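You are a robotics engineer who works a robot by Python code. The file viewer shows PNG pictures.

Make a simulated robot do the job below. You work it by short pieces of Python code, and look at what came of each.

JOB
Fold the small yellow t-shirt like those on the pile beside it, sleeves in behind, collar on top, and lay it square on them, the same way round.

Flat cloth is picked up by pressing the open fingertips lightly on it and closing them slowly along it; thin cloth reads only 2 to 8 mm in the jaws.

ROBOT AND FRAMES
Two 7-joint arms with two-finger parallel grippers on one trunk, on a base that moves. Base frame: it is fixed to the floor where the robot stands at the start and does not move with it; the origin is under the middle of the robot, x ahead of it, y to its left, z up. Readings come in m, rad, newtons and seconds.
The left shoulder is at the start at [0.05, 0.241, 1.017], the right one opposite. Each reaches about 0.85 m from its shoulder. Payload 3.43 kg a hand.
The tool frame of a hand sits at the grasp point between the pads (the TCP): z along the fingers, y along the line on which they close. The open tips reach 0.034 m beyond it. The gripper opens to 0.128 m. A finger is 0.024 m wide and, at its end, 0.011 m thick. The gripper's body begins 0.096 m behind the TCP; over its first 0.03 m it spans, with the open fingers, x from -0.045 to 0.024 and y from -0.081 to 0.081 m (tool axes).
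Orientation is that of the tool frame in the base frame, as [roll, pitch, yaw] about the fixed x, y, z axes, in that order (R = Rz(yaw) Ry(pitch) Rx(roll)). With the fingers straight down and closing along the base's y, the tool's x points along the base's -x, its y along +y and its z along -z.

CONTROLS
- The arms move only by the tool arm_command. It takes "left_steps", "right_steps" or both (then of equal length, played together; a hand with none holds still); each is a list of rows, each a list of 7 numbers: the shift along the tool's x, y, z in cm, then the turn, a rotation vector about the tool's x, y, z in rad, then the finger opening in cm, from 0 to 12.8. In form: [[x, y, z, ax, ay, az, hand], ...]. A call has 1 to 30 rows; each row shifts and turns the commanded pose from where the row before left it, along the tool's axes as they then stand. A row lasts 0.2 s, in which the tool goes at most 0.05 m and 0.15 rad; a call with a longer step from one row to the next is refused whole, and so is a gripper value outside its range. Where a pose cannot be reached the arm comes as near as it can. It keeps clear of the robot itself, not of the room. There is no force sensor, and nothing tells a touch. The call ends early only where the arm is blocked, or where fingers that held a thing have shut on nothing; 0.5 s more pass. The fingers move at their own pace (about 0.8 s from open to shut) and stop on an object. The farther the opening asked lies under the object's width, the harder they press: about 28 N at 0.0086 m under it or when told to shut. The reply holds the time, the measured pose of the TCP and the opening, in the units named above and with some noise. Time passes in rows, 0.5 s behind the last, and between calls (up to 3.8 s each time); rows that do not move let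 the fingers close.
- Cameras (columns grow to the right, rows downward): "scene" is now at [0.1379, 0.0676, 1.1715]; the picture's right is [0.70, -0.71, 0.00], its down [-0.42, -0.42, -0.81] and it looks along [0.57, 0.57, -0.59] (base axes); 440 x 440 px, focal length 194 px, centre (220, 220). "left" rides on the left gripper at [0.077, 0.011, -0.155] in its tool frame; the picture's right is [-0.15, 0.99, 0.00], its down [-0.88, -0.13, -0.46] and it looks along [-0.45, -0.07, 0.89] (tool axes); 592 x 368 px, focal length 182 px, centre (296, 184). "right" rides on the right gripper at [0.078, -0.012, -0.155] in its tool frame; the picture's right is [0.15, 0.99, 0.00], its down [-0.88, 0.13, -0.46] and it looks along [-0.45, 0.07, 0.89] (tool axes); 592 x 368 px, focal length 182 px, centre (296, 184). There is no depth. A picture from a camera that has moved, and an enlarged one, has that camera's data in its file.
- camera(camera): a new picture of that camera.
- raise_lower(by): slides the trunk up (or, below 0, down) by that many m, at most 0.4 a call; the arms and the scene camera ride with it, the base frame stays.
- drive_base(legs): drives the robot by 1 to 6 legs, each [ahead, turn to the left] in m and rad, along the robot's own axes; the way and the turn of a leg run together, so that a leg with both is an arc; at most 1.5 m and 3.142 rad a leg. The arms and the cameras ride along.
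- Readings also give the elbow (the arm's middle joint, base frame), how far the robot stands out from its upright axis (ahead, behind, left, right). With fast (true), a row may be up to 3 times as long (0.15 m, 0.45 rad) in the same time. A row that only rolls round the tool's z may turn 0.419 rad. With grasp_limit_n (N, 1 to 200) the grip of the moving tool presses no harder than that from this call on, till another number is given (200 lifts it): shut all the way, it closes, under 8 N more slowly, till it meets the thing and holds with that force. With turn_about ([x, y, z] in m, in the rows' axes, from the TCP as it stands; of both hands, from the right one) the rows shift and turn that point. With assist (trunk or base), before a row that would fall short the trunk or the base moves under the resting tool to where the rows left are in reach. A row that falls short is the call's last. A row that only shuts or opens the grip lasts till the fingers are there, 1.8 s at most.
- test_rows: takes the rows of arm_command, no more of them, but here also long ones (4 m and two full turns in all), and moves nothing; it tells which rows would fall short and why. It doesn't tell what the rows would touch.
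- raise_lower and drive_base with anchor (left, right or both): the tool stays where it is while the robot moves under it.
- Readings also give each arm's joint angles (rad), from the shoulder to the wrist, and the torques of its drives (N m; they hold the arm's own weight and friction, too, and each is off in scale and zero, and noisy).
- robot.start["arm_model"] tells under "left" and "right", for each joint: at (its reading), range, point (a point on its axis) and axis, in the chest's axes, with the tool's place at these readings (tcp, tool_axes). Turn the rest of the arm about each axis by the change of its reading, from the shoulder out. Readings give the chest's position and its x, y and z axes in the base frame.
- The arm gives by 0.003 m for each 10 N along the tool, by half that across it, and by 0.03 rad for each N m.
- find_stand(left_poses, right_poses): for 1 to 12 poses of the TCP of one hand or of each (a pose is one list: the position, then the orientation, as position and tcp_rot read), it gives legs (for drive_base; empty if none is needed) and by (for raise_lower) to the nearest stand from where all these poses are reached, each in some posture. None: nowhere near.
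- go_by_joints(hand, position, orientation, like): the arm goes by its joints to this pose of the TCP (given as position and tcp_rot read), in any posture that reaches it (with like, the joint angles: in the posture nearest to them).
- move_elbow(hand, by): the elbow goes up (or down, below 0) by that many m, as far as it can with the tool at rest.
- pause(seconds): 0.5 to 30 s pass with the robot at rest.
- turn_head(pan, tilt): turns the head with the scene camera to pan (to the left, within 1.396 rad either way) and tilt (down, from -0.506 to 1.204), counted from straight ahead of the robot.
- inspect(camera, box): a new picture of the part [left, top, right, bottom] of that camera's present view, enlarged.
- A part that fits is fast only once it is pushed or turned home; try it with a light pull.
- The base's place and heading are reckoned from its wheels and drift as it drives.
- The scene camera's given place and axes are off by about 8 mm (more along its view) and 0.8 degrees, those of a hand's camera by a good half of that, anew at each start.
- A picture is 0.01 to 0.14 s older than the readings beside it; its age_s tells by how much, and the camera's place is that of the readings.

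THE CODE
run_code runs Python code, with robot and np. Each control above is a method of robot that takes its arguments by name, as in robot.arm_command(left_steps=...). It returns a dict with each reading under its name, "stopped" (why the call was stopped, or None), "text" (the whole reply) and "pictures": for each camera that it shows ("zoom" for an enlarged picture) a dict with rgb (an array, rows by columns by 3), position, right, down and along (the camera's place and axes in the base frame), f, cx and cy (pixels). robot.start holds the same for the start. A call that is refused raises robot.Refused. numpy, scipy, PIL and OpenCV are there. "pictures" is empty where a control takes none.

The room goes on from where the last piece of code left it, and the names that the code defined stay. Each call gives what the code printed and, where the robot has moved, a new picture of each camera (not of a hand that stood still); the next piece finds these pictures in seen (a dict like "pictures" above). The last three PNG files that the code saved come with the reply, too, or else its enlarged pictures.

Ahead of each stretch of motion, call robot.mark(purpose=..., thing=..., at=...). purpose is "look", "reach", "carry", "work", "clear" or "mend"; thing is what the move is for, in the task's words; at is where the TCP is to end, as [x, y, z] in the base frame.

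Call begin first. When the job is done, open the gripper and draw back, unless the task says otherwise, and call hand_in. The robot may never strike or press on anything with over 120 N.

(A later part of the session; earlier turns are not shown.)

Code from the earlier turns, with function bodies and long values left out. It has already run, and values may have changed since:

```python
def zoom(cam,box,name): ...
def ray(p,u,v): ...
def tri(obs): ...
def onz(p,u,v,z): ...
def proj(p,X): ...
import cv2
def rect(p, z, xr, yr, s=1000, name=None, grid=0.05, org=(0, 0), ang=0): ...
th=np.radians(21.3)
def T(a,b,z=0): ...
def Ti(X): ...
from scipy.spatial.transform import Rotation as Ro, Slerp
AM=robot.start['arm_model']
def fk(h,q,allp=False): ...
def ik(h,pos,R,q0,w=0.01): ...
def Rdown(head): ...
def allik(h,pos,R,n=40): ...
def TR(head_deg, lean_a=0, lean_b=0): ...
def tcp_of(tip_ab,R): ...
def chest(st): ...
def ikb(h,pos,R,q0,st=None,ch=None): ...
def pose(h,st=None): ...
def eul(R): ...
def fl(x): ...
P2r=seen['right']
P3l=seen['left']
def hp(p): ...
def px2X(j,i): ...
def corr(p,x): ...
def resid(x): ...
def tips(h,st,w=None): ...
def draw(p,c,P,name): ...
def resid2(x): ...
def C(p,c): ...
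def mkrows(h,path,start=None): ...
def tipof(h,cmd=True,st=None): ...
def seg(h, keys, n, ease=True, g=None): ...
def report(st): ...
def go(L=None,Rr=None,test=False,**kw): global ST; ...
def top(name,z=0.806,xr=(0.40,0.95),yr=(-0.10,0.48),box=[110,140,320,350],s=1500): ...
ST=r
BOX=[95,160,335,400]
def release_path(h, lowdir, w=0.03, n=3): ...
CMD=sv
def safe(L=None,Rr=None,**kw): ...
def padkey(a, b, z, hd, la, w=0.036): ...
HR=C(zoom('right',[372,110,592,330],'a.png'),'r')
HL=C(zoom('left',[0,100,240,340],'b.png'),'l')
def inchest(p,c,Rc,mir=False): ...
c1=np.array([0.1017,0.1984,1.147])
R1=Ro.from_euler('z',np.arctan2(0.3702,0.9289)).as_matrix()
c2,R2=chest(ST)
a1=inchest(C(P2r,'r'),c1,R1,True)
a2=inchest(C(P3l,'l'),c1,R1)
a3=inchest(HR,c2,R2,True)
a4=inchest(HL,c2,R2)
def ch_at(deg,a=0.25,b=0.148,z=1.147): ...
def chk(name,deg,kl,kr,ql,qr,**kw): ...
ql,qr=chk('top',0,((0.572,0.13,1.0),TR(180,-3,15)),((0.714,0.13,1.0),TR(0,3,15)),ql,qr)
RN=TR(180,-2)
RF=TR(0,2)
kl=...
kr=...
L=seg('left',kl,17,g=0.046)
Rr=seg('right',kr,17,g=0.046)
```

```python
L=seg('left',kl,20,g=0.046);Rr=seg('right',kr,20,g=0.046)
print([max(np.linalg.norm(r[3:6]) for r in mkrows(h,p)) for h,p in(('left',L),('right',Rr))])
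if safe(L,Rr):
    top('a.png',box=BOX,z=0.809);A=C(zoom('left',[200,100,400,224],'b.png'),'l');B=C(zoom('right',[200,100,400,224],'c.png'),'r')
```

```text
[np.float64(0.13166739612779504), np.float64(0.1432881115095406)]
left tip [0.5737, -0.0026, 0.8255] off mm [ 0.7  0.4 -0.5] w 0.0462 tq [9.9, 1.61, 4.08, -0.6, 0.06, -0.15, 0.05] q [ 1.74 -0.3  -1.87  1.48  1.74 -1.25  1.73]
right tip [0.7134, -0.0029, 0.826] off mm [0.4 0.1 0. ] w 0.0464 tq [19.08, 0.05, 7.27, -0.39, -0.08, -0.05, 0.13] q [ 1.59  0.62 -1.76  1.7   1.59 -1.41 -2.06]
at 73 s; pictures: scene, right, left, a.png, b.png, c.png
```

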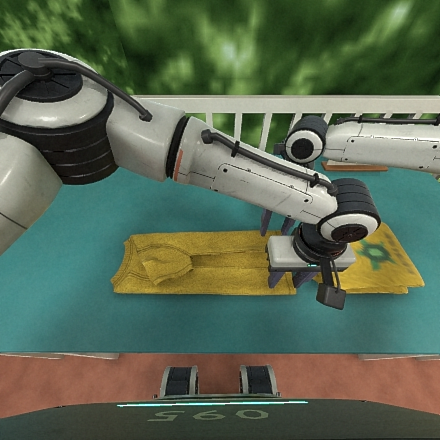

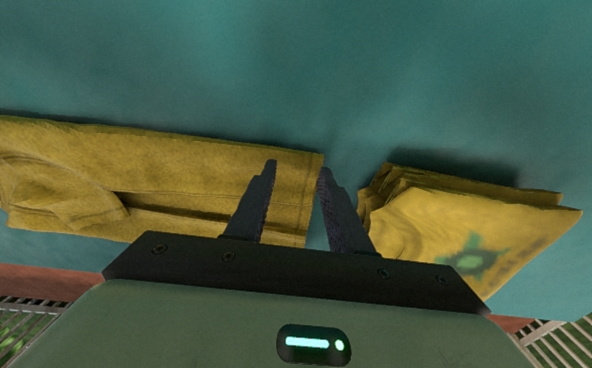

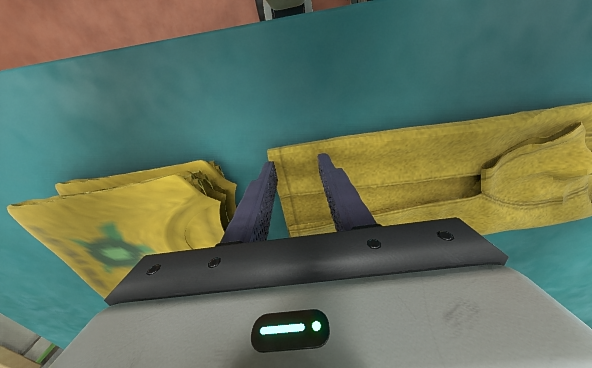

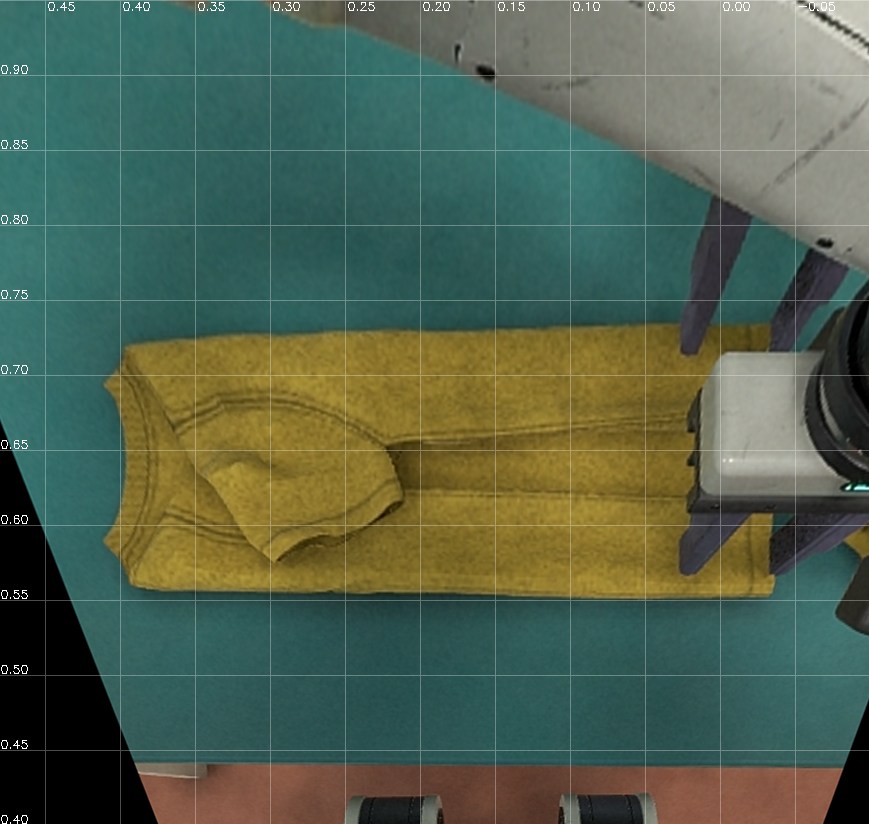

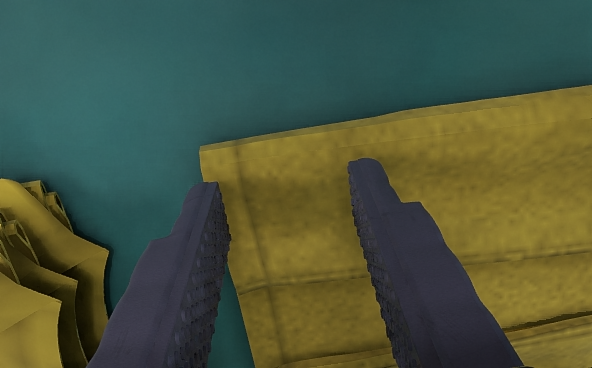

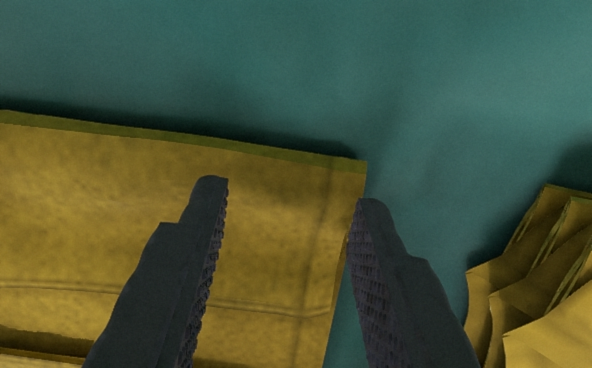

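```python
L=seg('left',[((0.573,0.0,0.803),RN)],4);Rr=seg('right',[((0.713,0.0,0.803),RF)],4)
go(L,Rr)
A=C(zoom('left',[220,110,380,209],'b.png'),'l');B=C(zoom('right',[220,110,380,209],'c.png'),'r')
```

```text
left tip [0.5736, -0.0004, 0.8054] off mm [ 0.6 -0.4  2.4] w 0.0462 tq [7.7, 1.54, 2.31, 0.04, 0.17, -0.21, 0.01] q [ 1.72 -0.3  -1.92  1.48  1.72 -1.2   1.73]
right tip [0.7131, 0.0008, 0.805] off mm [0.1 0.8 2. ] w 0.0452 tq [16.26, 0.35, 5.78, -0.37, -0.19, 0.05, 0.07] q [ 1.55  0.61 -1.77  1.69  1.56 -1.38 -2.05]
at 74 s; pictures: scene, right, left, b.png, c.png
```

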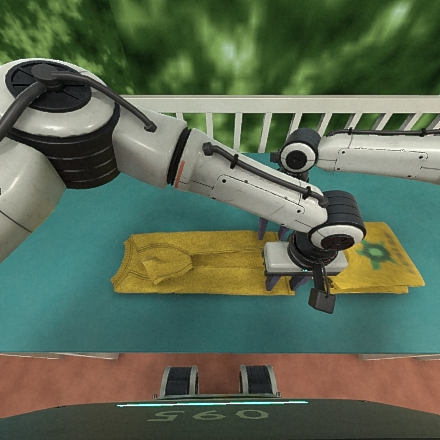

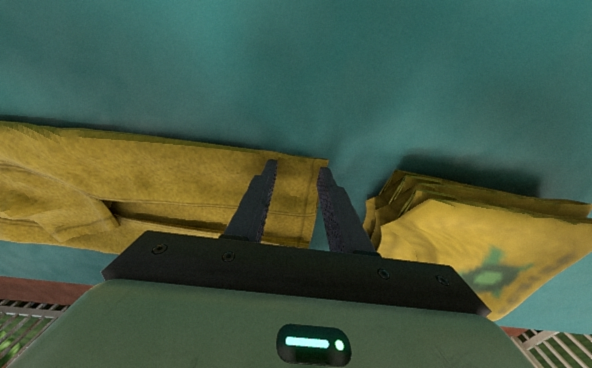

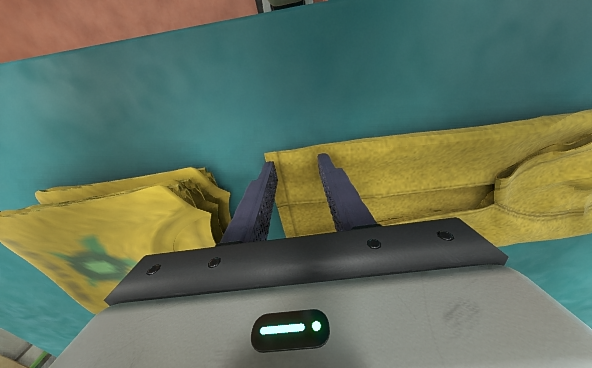

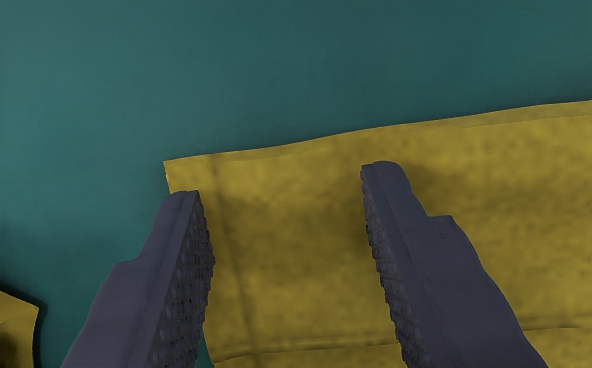

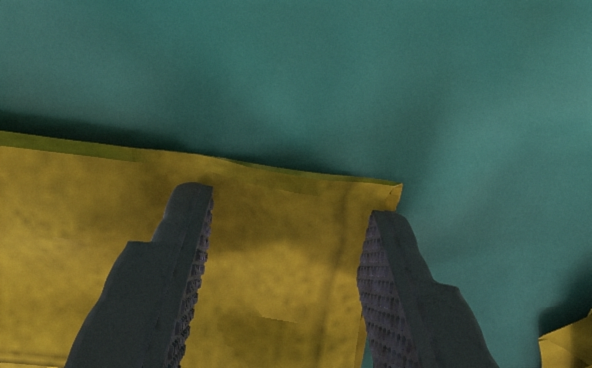

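```python
robot.mark(purpose='work',thing='pinch the hem corners of the small yellow t-shirt',at=fl(tcp_of((0.573,0.0,0.803),RN)))
gs=[0.040,0.034,0.028,0.022,0.016,0]
L=[(CMD['left'][0],RN,g) for g in gs];Rr=[(CMD['right'][0],RF,g) for g in gs]
go(L,Rr)
top('a.png',box=BOX,z=0.809);A=C(zoom('left',[220,110,380,209],'b.png'),'l');B=C(zoom('right',[220,110,380,209],'c.png'),'r')
```

```text
left tip [0.5736, -0.0002, 0.8059] off mm [ 0.6 -0.2  2.9] w 0.0074 tq [7.63, 0.95, 2.61, 0.02, 0.08, 0.03, 0.0] q [ 1.72 -0.3  -1.92  1.49  1.72 -1.2   1.74]
right tip [0.7133, 0.0005, 0.8052] off mm [0.3 0.5 2.2] w 0.0086 tq [16.69, -0.19, 6.14, -0.32, -0.06, 0.16, 0.13] q [ 1.55  0.61 -1.77  1.68  1.56 -1.38 -2.06]
at 82 s; pictures: scene, right, left, a.png, b.png, c.png
```

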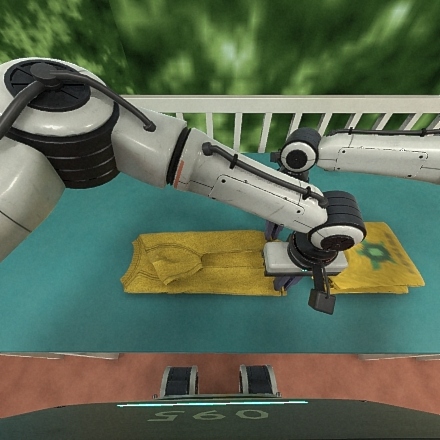

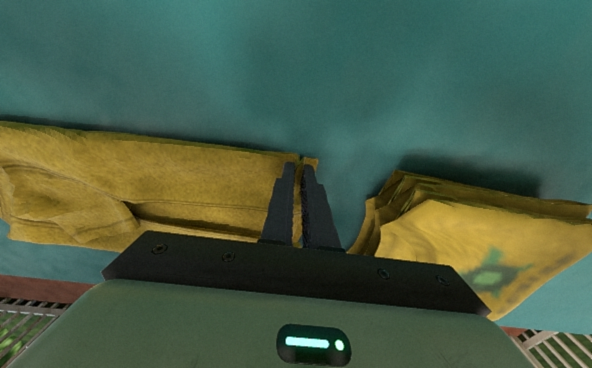

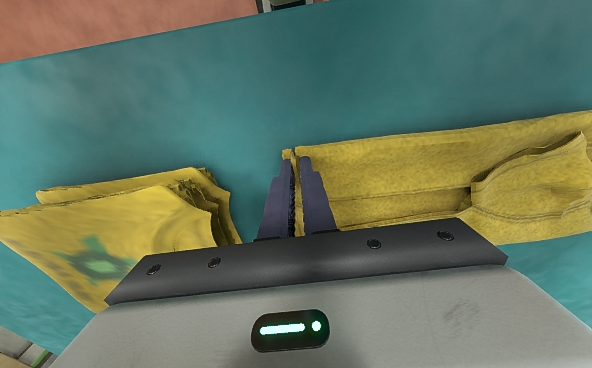

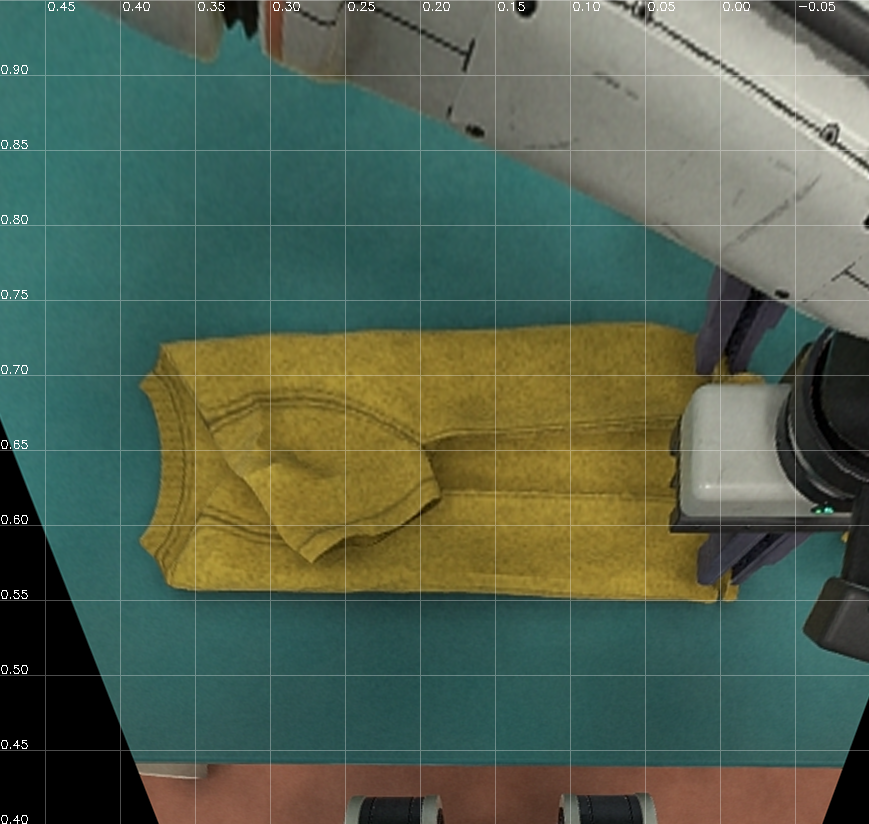

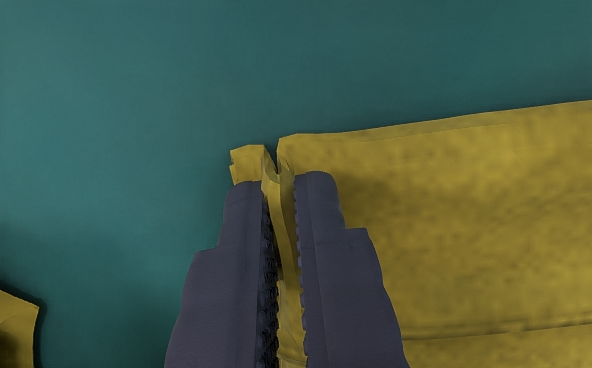

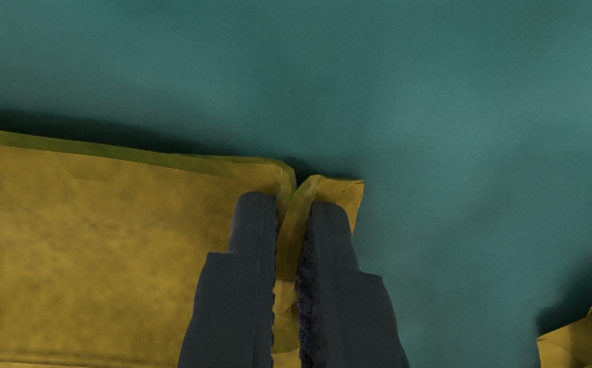

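```python
robot.mark(purpose='work',thing='fold the hem half of the small yellow t-shirt onto the collar half',at=fl(tcp_of((0.573,0.14,0.975),TR(180,-2,16))))
keys=[(0.007,0.850,4),(0.033,0.905,8),(0.078,0.951,12),(0.140,0.975,16)]
L=seg('left',[((0.573,b,z),TR(180,-2,lb)) for b,z,lb in keys],14);Rr=seg('right',[((0.713,b,z),TR(0,2,lb)) for b,z,lb in keys],14)
if safe(L,Rr):
    top('a.png',box=BOX,z=0.809)
```

```text
left tip [0.5734, 0.1403, 0.9746] off mm [ 0.4  0.3 -0.4] w 0.0074 tq [9.3, -0.32, 4.0, -1.18, 0.1, 0.13, -0.04] q [ 1.94  0.47 -1.62  2.12  1.87 -1.23  1.63]
right tip [0.7128, 0.1402, 0.9751] off mm [-0.2  0.2  0.1] w 0.0082 tq [20.17, 1.61, 6.16, -2.71, -0.22, -0.19, 0.15] q [ 1.89 -0.04 -1.73  1.2   1.86 -1.8  -1.94]
at 85 s; pictures: scene, right, left, a.png
```

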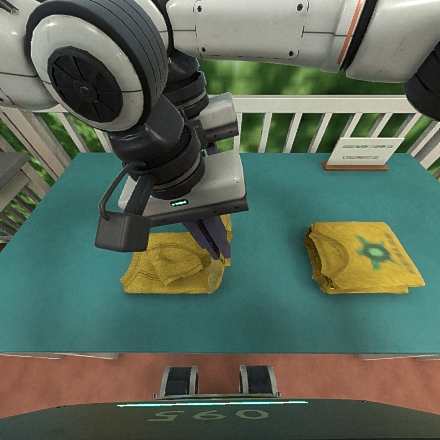

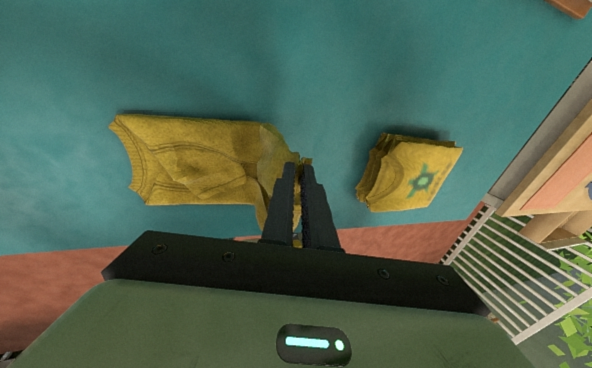

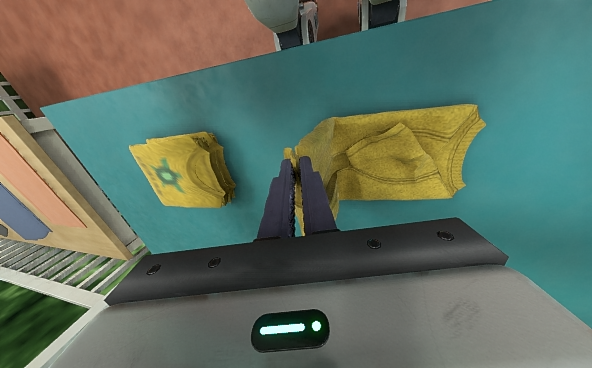

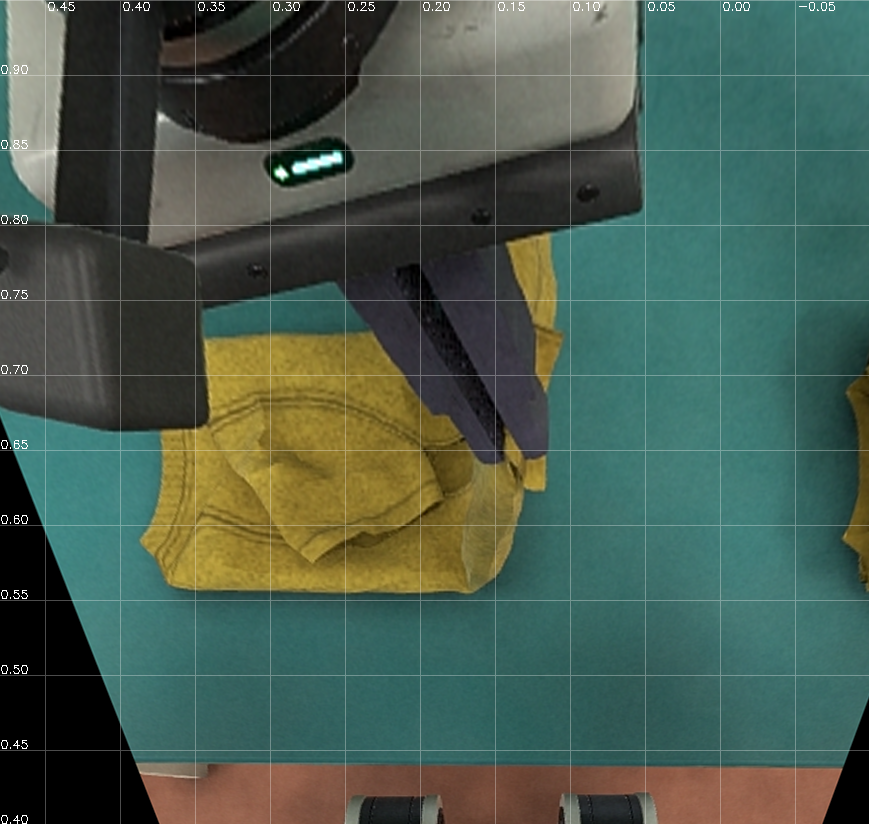

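```python
robot.mark(purpose='work',thing='fold the hem half of the small yellow t-shirt onto the collar half',at=fl(tcp_of((0.573,0.311,0.836),TR(180,-2,34))))
r=robot.drive_base(legs=[[0,0.56]],anchor='both');ST=r;print(r['stopped'],Ti(chest(r)[0]),r['robot x, y, heading'],'short' in r['text']);report(r)
def htop(h,name,z=0.809,xr=(0.48,0.80),yr=(0.08,0.46),s=2000,box=None,grid=0.02):
    p=C(zoom(h,box or [130,30,530,278],'tmp.jpg'),h[0]);rect(p,z,xr,yr,s=s,name=name,ang=th,grid=grid);return p
htop('left','a.png',box=[270,70,530,232]);htop('right','b.png',box=[70,80,330,242]);
```

```text
None [0.25  0.148 1.148] [0.1797, 0.2295, 0.957] False
left tip [0.5734, 0.1465, 0.9747] off mm [ 0.4  6.5 -0.3] w 0.0074 tq [9.14, 2.75, 4.27, -0.59, 0.05, 0.24, 0.07] q [ 1.86 -0.12 -1.53  1.66  1.92 -1.28  1.2 ]
right tip [0.7129, 0.1485, 0.9748] off mm [-0.1  8.5 -0.2] w 0.0082 tq [16.74, -1.08, 6.71, -2.67, -0.09, -0.37, 0.17] q [ 1.98  0.78 -1.81  1.86  1.91 -1.82 -1.53]
at 91 s; pictures: scene, right, left, a.png, b.png
```

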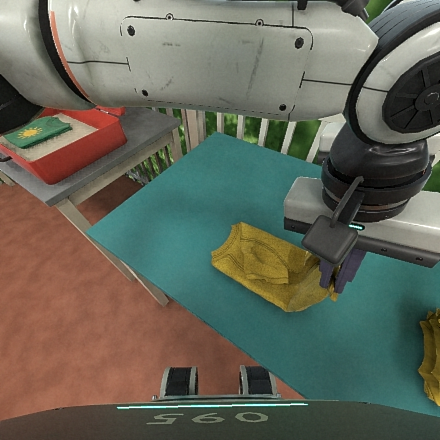

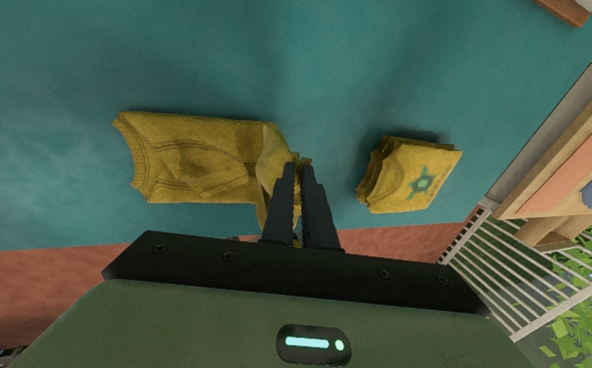

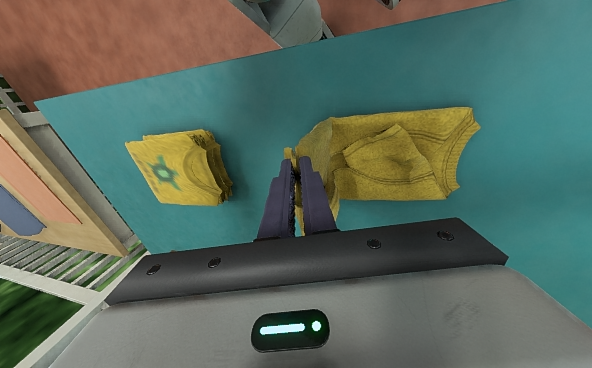

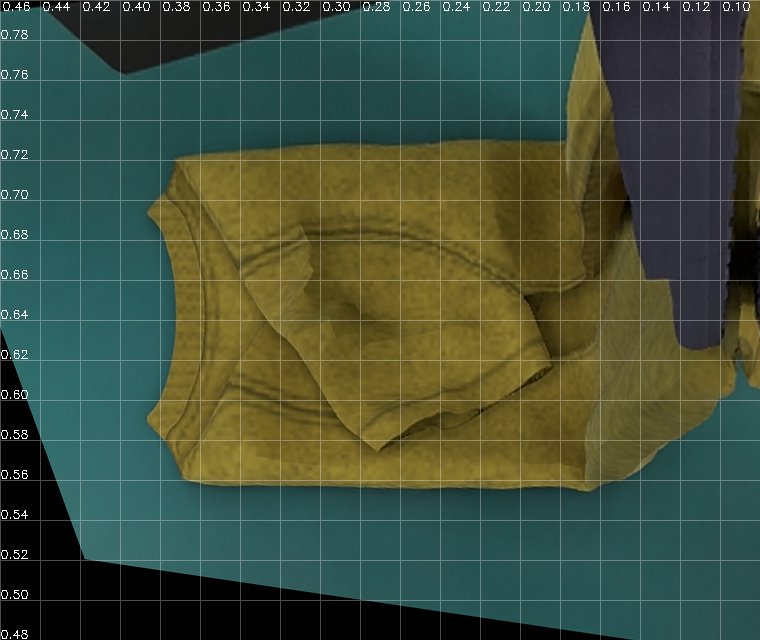

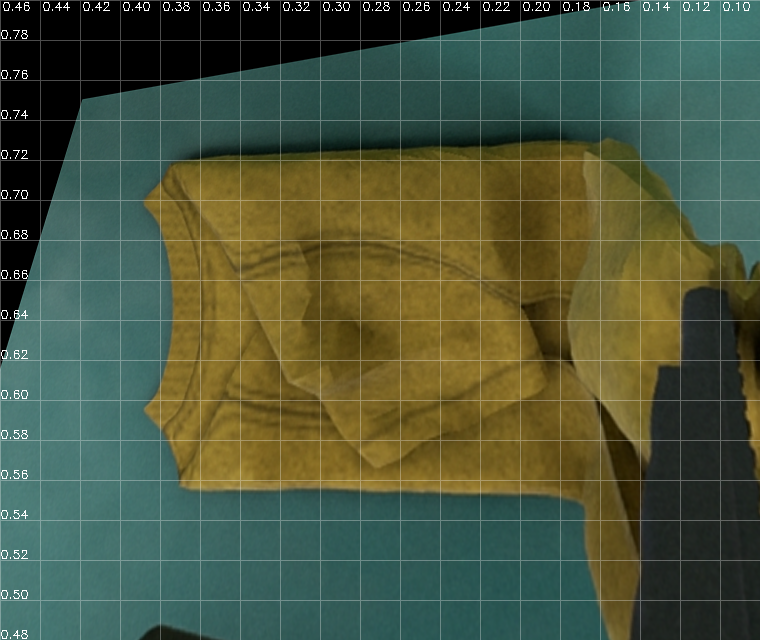

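```python
CMD={h:pose(h) for h in('left','right')}
keys=[(0.203,0.972,21),(0.255,0.945,26),(0.294,0.895,31),(0.311,0.833,34)]
L=seg('left',[((0.571,b,z),TR(180,-2,lb)) for b,z,lb in keys],15);Rr=seg('right',[((0.711,b,z),TR(0,2,lb)) for b,z,lb in keys],15)
if safe(L,Rr):
    top('a.png',box=[170,170,390,390],z=0.815,xr=(0.48,0.80),yr=(0.08,0.46),s=2000)
    A=C(zoom('left',[180,90,420,239],'b.png'),'l');B=C(zoom('right',[180,90,420,239],'c.png'),'r')
```

```text
left tip [0.5709, 0.3111, 0.8331] off mm [-0.1  0.1  0.1] w 0.0072 tq [11.11, -0.36, 4.22, 1.61, 0.44, 0.19, 0.08] q [ 1.36  0.49 -1.6   1.74  1.85 -1.1   0.55]
right tip [0.7104, 0.3111, 0.8331] off mm [-0.6  0.1  0.1] w 0.008 tq [22.79, 0.15, 4.22, -2.68, -0.18, -0.55, 0.17] q [ 1.58 -0.08 -2.02  0.81  1.84 -1.85 -1.72]
at 95 s; pictures: scene, right, left, a.png, b.png, c.png
```

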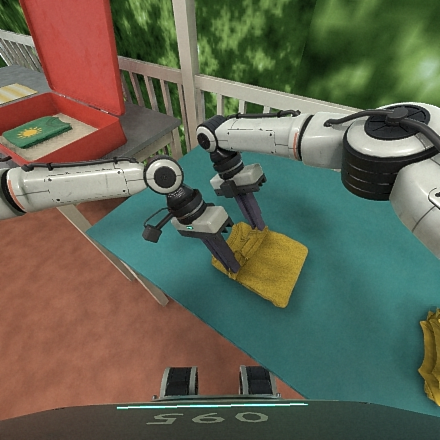

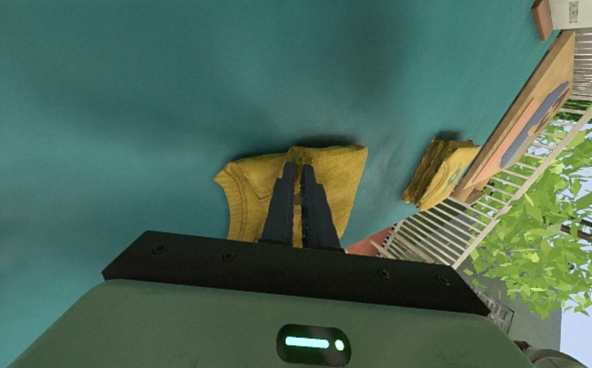

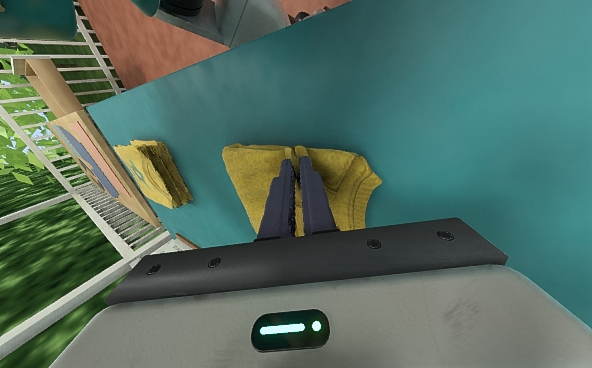

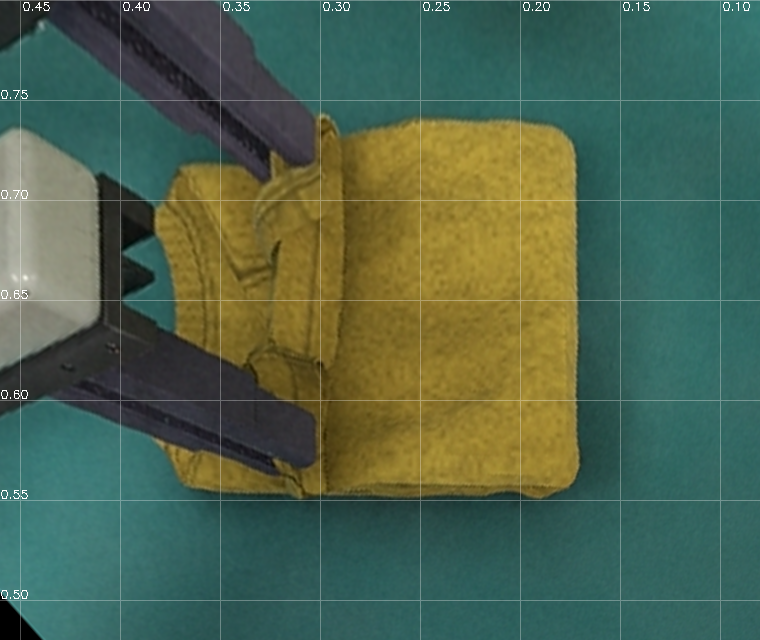

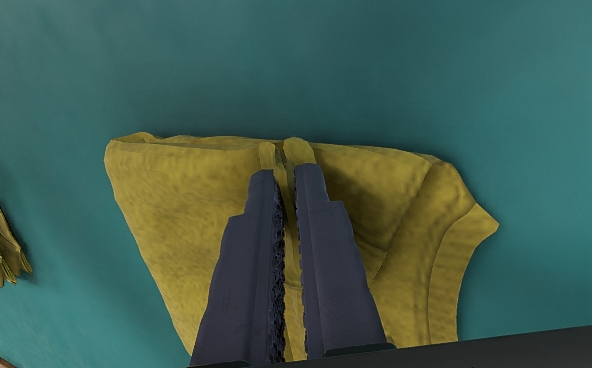

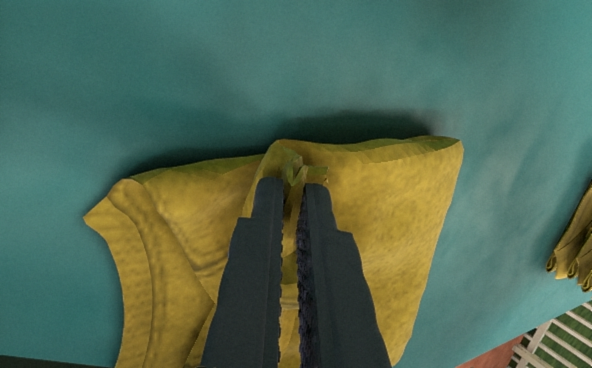

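```python
robot.mark(purpose='clear',thing='hem of the small yellow t-shirt',at=fl(tcp_of((0.571,0.296,0.844),TR(180,-2,34))))
L=release_path('left',1,w=0.05);Rr=release_path('right',1,w=0.05)
if safe(L,Rr):
    S=top('a.png',box=[190,190,330,330],z=0.825,xr=(0.48,0.80),yr=(0.08,0.46),s=2000)
    A=C(zoom('left',[200,100,400,224],'b.png'),'l');B=C(zoom('right',[200,100,400,224],'c.png'),'r')
```

```text
left tip [0.5709, 0.2934, 0.8451] off mm [0.1 0.2 0.2] w 0.0503 tq [10.55, 0.33, 4.45, 1.17, 0.47, 0.21, -0.03] q [ 1.4   0.46 -1.61  1.77  1.86 -1.08  0.61]
right tip [0.7109, 0.2937, 0.8445] off mm [-0.3  0.1 -0.2] w 0.0498 tq [21.14, -0.56, 4.54, -3.14, -0.14, -0.75, 0.08] q [ 1.62  0.   -2.    0.96  1.85 -1.84 -1.66]
at 96 s; pictures: scene, right, left, a.png, b.png, c.png
```

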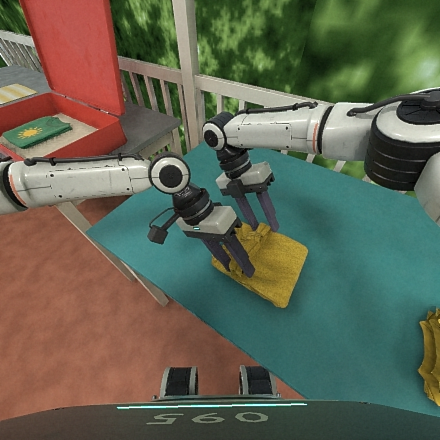

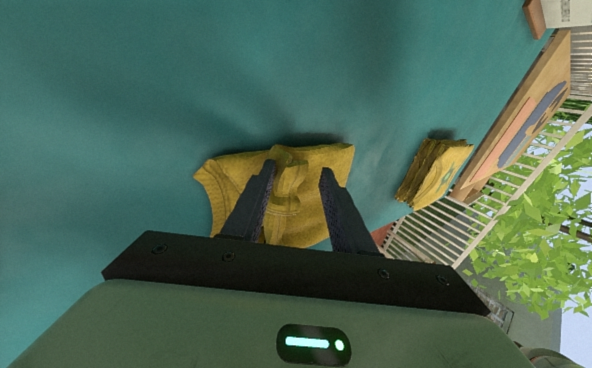

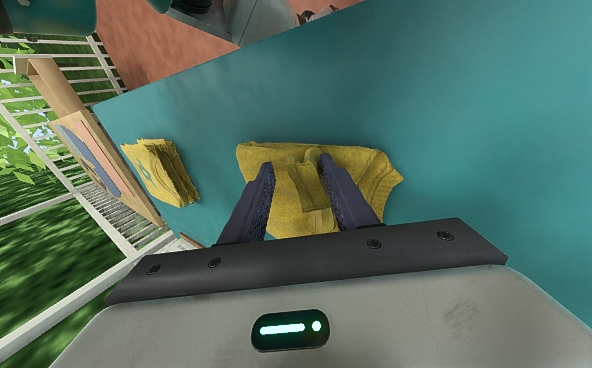

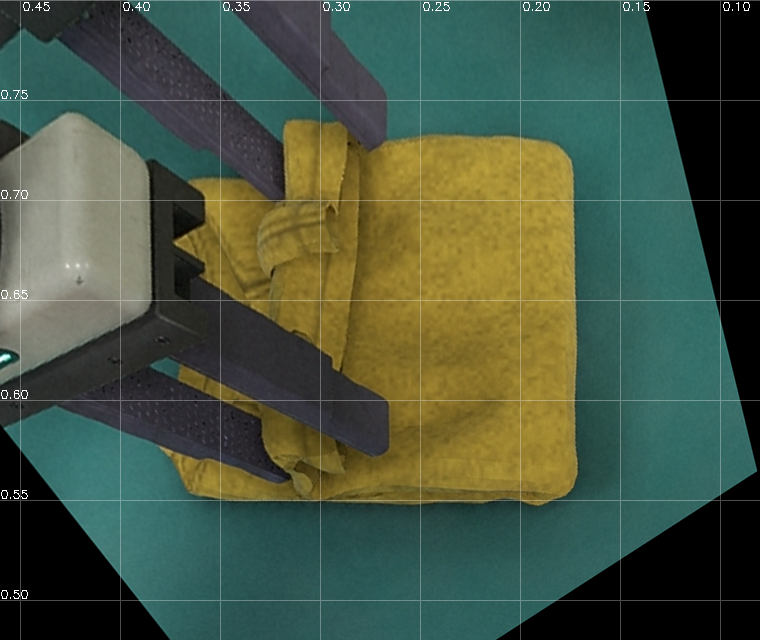

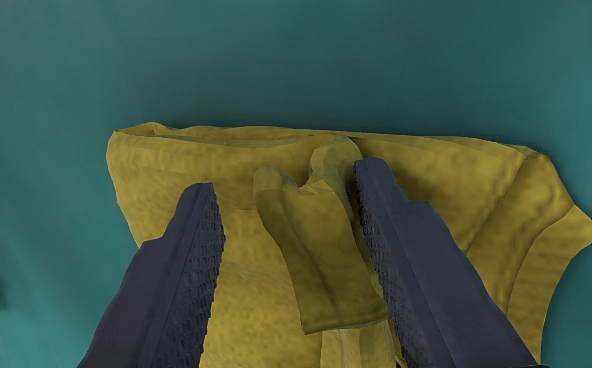

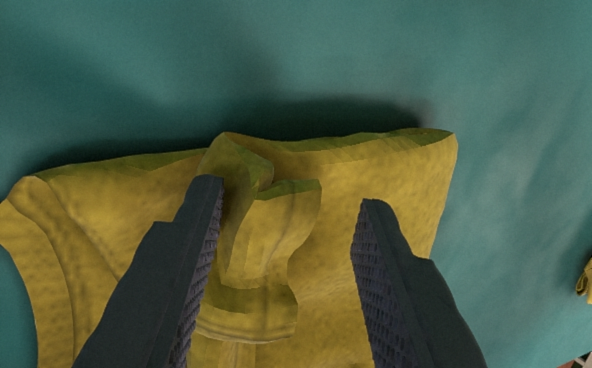

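```python
def hmap(P,xr,yr,zs,s=1000,win=13):
    best=None;sc=[]
    for z in zs:
        G=[]
        for p in P:
            im=rect(p,z,xr,yr,s=s,ang=th,grid=0).astype('f4')
            m=((im[...,0]>im[...,2]*1.5)&(im[...,1]>im[...,2]*1.3)&(im[...,0]>35)).astype('f4')
            g=np.log(im[...,:2].sum(-1)+10);g=cv2.GaussianBlur(g,(0,0),0.9)-cv2.GaussianBlur(g,(0,0),4)
            G.append((g,m))
        tot=0;cnt=0
        bl=lambda x:cv2.blur(x,(win,win))
        for i in range(len(G)):
            for j in range(i):
                m=(bl(G[i][1]*G[j][1])>0.9)
                n=bl(G[i][0]*G[j][0])/np.sqrt(bl(G[i][0]**2)*bl(G[j][0]**2)+1e-12)
                tot=tot+n*m;cnt=cnt+m
        sc.append(tot/(cnt+0.3))
    sc=np.array([cv2.blur(x.astype('f4'),(5,5)) for x in sc]);return np.array(zs)[sc.argmax(0)],sc.max(0)
def hprint(Z,Q,xr,yr,step=15,thr=0.35):
    print('  a\\b '+' '.join('%5.0f'%((yr[1]-j/1000)*1000) for j in range(0,Z.shape[1],step)))
    for i in range(0,Z.shape[0],step):
        print('%5.0f '%((xr[1]-i/1000)*1000)+' '.join('%5.0f'%(Z[i,j]*1000) if Q[i,j]>thr else '    .' for j in range(0,Z.shape[1],step)))
xr_,yr_=(0.54,0.745),(0.16,0.40)
Z,Q=hmap([S,A,B],xr_,yr_,np.arange(0.802,0.865,0.0015));hprint(Z,Q,xr_,yr_)
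u=proj(S,T(0.739,0.287,0.825));print(Ti(tri([(S,*u),(B,320,181)])[0]))
```

```text
a\b   400   385   370   355   340   325   310   295   280   265   250   235   220   205   190   175
  745     .     .     .     .     .     .     .     .     .     .     .     .     .     .     .     .
  730     .     .     .     .     .     .   827     .     .     .     .     .     .     .     .     .
  715     .     .     .   809     .     .     .   818   811     .   829     .   832   832     .     .
  700     .     .     .   812     .     .     .     .   824     .     .     .     .   832     .     .
  685     .     .     .   809     .     .     .   853   833   826     .     .     .     .     .     .
  670     .     .     .     .     .     .   854   853     .     .     .     .     .     .     .     .
  655     .     .     .     .     .     .     .     .     .     .   815   829     .     .     .     .
  640     .     .     .     .     .     .     .     .     .     .   820   821     .     .     .     .
  625     .     .     .     .     .     .     .   838   836     .     .     .     .     .     .     .
  610     .     .     .     .     .     .     .     .   808   830   829     .     .     .     .     .
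  595     .     .     .     .     .     .     .     .     .     .   826     .     .     .     .     .
  580     .     .     .     .     .     .     .     .     .     .   817     .     .     .   821     .
  565     .     .     .   817     .     .   860     .   821   808   829   839   829   826   830     .
  550     .     .     .     .     .     .     .     .     .   850   856   853   853     .     .     .
[0.724 0.284 0.845]
at 96 s; pictures: none, as the robot has not moved
```

```python
def padb(a,b,z,hd,la,lb,w):
    # right-hand-side pad's lower edge at (b,z) -> tip centre
    return ((a,b+w/2*np.cos(np.radians(lb)),z-w/2*np.sin(np.radians(lb))),TR(hd,la,lb))
robot.mark(purpose='work',thing='stroke the hem of the small yellow t-shirt flat',at=fl(tcp_of((0.571,0.385,0.835),TR(180,-2,-6))))
keys=[(0.272,0.848,20),(0.274,0.837,6),(0.292,0.834,-3),(0.325,0.832,-6),(0.360,0.831,-6)]
L=seg('left',[padb(0.572,b,z,180,-2,lb,0.05) for b,z,lb in keys],15,g=0.05);Rr=seg('right',[padb(0.709,b,z,0,2,lb,0.05) for b,z,lb in keys],15,g=0.05)
if safe(L,Rr):
    S=top('a.png',box=[190,190,330,330],z=0.825,xr=(0.48,0.80),yr=(0.08,0.46),s=2000)
    A=C(zoom('left',[130,100,370,249],'b.png'),'l');B=C(zoom('right',[220,100,460,249],'c.png'),'r')
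```

```text
left tip [0.5716, 0.3853, 0.8337] off mm [-0.4  0.4  0.1] w 0.0503 tq [11.32, -0.24, 3.94, 0.13, -0.11, -0.14, 0.05] q [ 1.7   0.22 -1.86  1.82  1.55 -1.36  1.  ]
right tip [0.7081, 0.3852, 0.8331] off mm [-0.9  0.3 -0.5] w 0.0498 tq [20.97, 0.37, 7.02, -1.33, -0.11, 0.21, 0.15] q [ 1.66  0.35 -1.85  1.45  1.72 -1.23 -1.5 ]
at 100 s; pictures: scene, right, left, a.png, b.png, c.png
```

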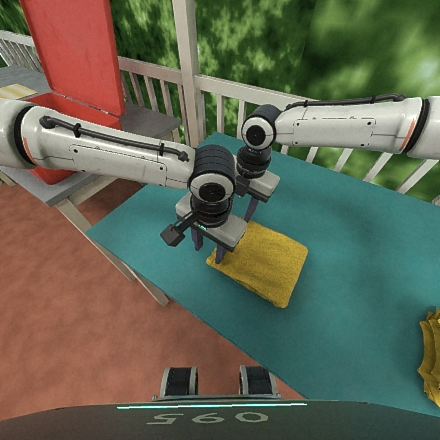

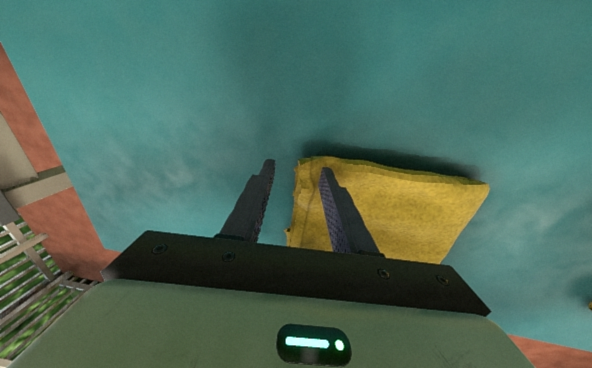

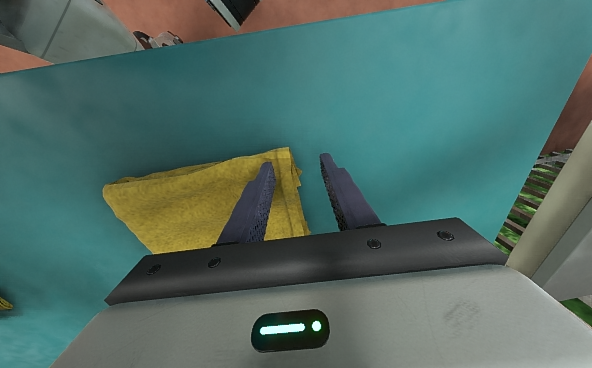

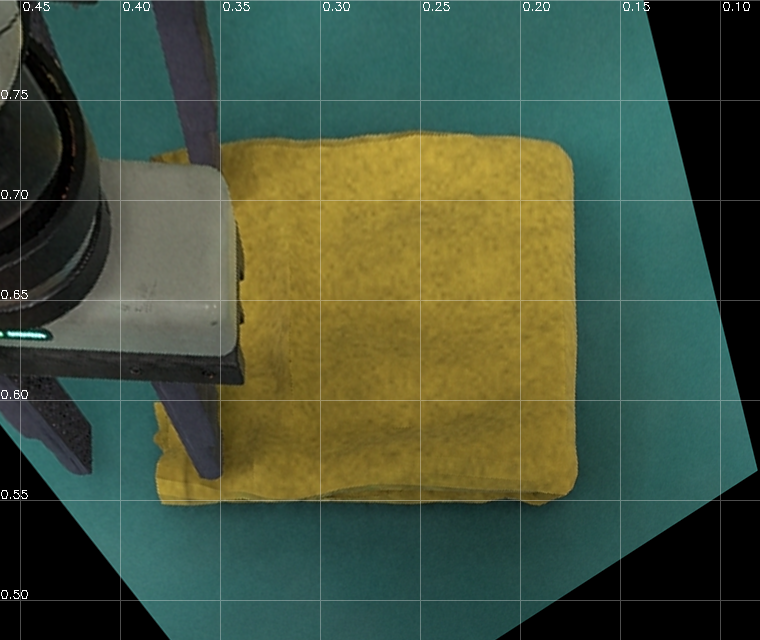

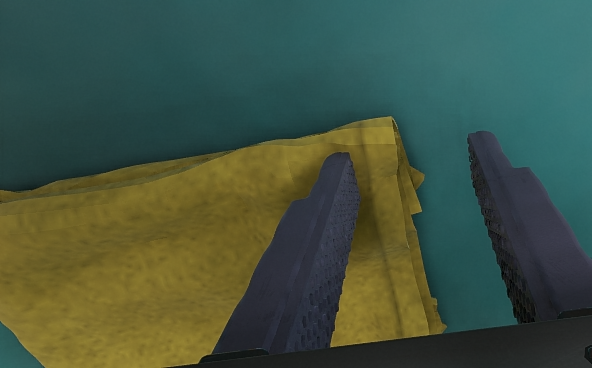

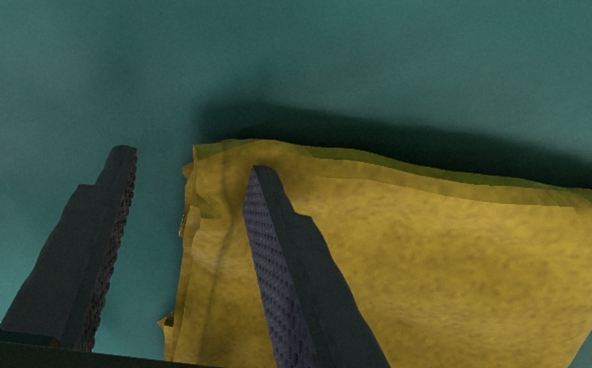

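```python
robot.mark(purpose='reach',thing='collar end of the folded small yellow t-shirt',at=fl(tcp_of((0.572,0.335,0.808),RN)))
L=seg('left',[((0.572,0.368,0.849),TR(180,-2,-3)),((0.572,0.338,0.842),RN),((0.572,0.335,0.8085),RN)],10,g=0.06)
Rr=seg('right',[((0.708,0.368,0.849),TR(0,2,-3)),((0.708,0.338,0.842),RF),((0.708,0.335,0.8085),RF)],10,g=0.06)
if safe(L,Rr):
    S=top('a.png',box=[190,190,330,330],z=0.82,xr=(0.48,0.80),yr=(0.08,0.46),s=2000)
    A=C(zoom('left',[180,100,420,249],'b.png'),'l');B=C(zoom('right',[180,100,420,249],'c.png'),'r')
```

```text
left tip [0.5728, 0.3348, 0.81] off mm [ 0.8 -0.2  1.5] w 0.0602 tq [9.28, 0.2, 3.16, 0.44, -0.01, -0.06, 0.0] q [ 1.64  0.16 -1.85  1.79  1.54 -1.27  1.05]
right tip [0.7083, 0.3348, 0.8099] off mm [ 0.3 -0.2  1.4] w 0.0599 tq [17.6, -0.64, 5.97, -1.63, -0.07, 0.13, 0.15] q [ 1.66  0.41 -1.91  1.52  1.71 -1.26 -1.48]
at 103 s; pictures: scene, right, left, a.png, b.png, c.png
```

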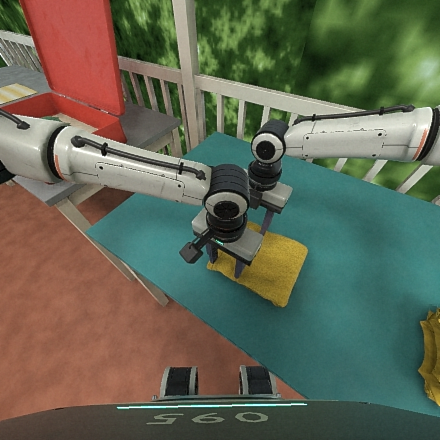

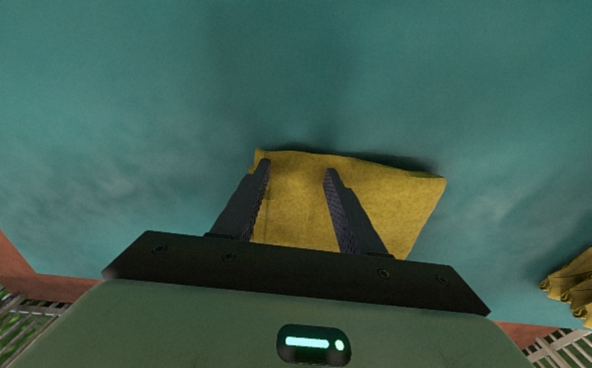

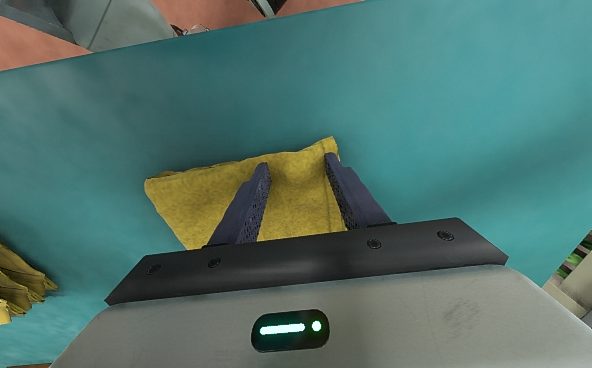

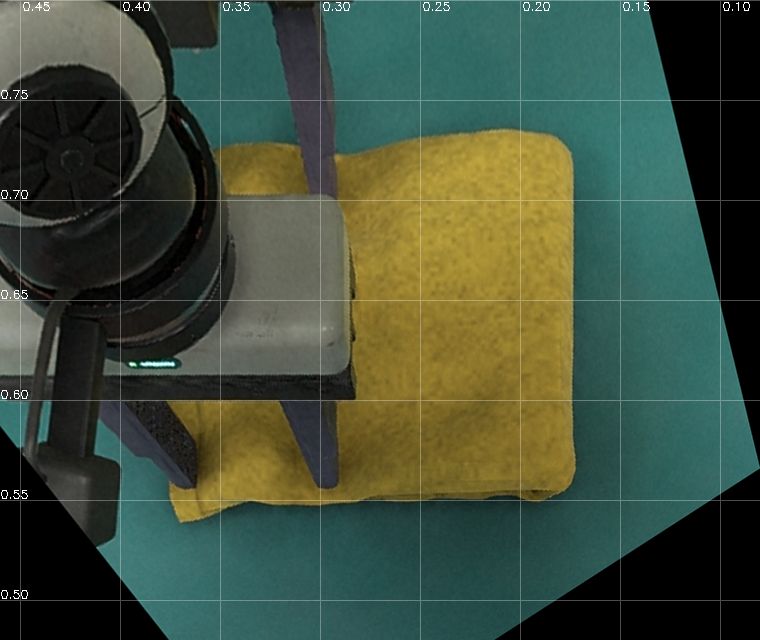

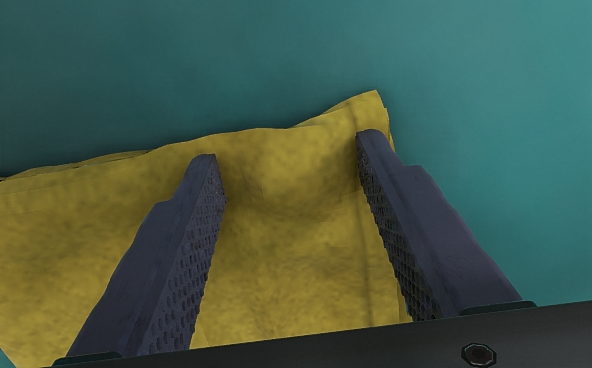

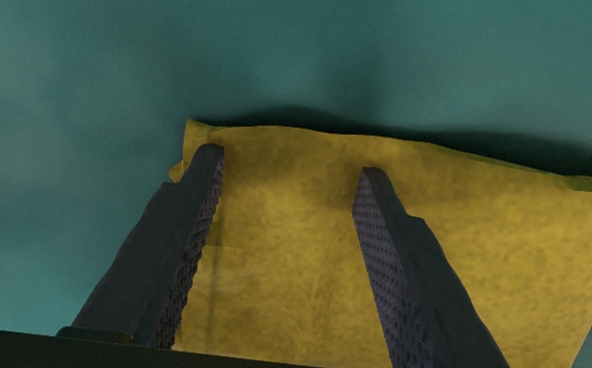

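```python
robot.mark(purpose='work',thing='pinch the collar end of the folded small yellow t-shirt',at=fl(tcp_of((0.572,0.335,0.8075),RN)))
gs=[0.054,0.047,0.040,0.033,0.026,0.020,0]
L=[(tcp_of((0.572,0.335,0.8075),RN),RN,g) for g in gs];Rr=[(tcp_of((0.708,0.335,0.8075),RF),RF,g) for g in gs]
go(L,Rr)
S=top('a.png',box=[190,190,330,330],z=0.82,xr=(0.48,0.80),yr=(0.08,0.46),s=2000)
A=C(zoom('left',[220,110,380,209],'b.png'),'l');B=C(zoom('right',[220,110,380,209],'c.png'),'r')
```

```text
left tip [0.5728, 0.3349, 0.8102] off mm [ 0.8 -0.1  2.7] w 0.011 tq [9.51, -0.44, 2.9, 0.53, 0.11, -0.19, -0.02] q [ 1.63  0.17 -1.85  1.79  1.54 -1.27  1.04]
right tip [0.7079, 0.3359, 0.8107] off mm [-0.1  0.9  3.2] w 0.0093 tq [16.03, 0.4, 4.39, -1.13, -0.23, -0.2, 0.15] q [ 1.66  0.41 -1.91  1.52  1.71 -1.26 -1.49]
at 107 s; pictures: scene, right, left, a.png, b.png, c.png
```

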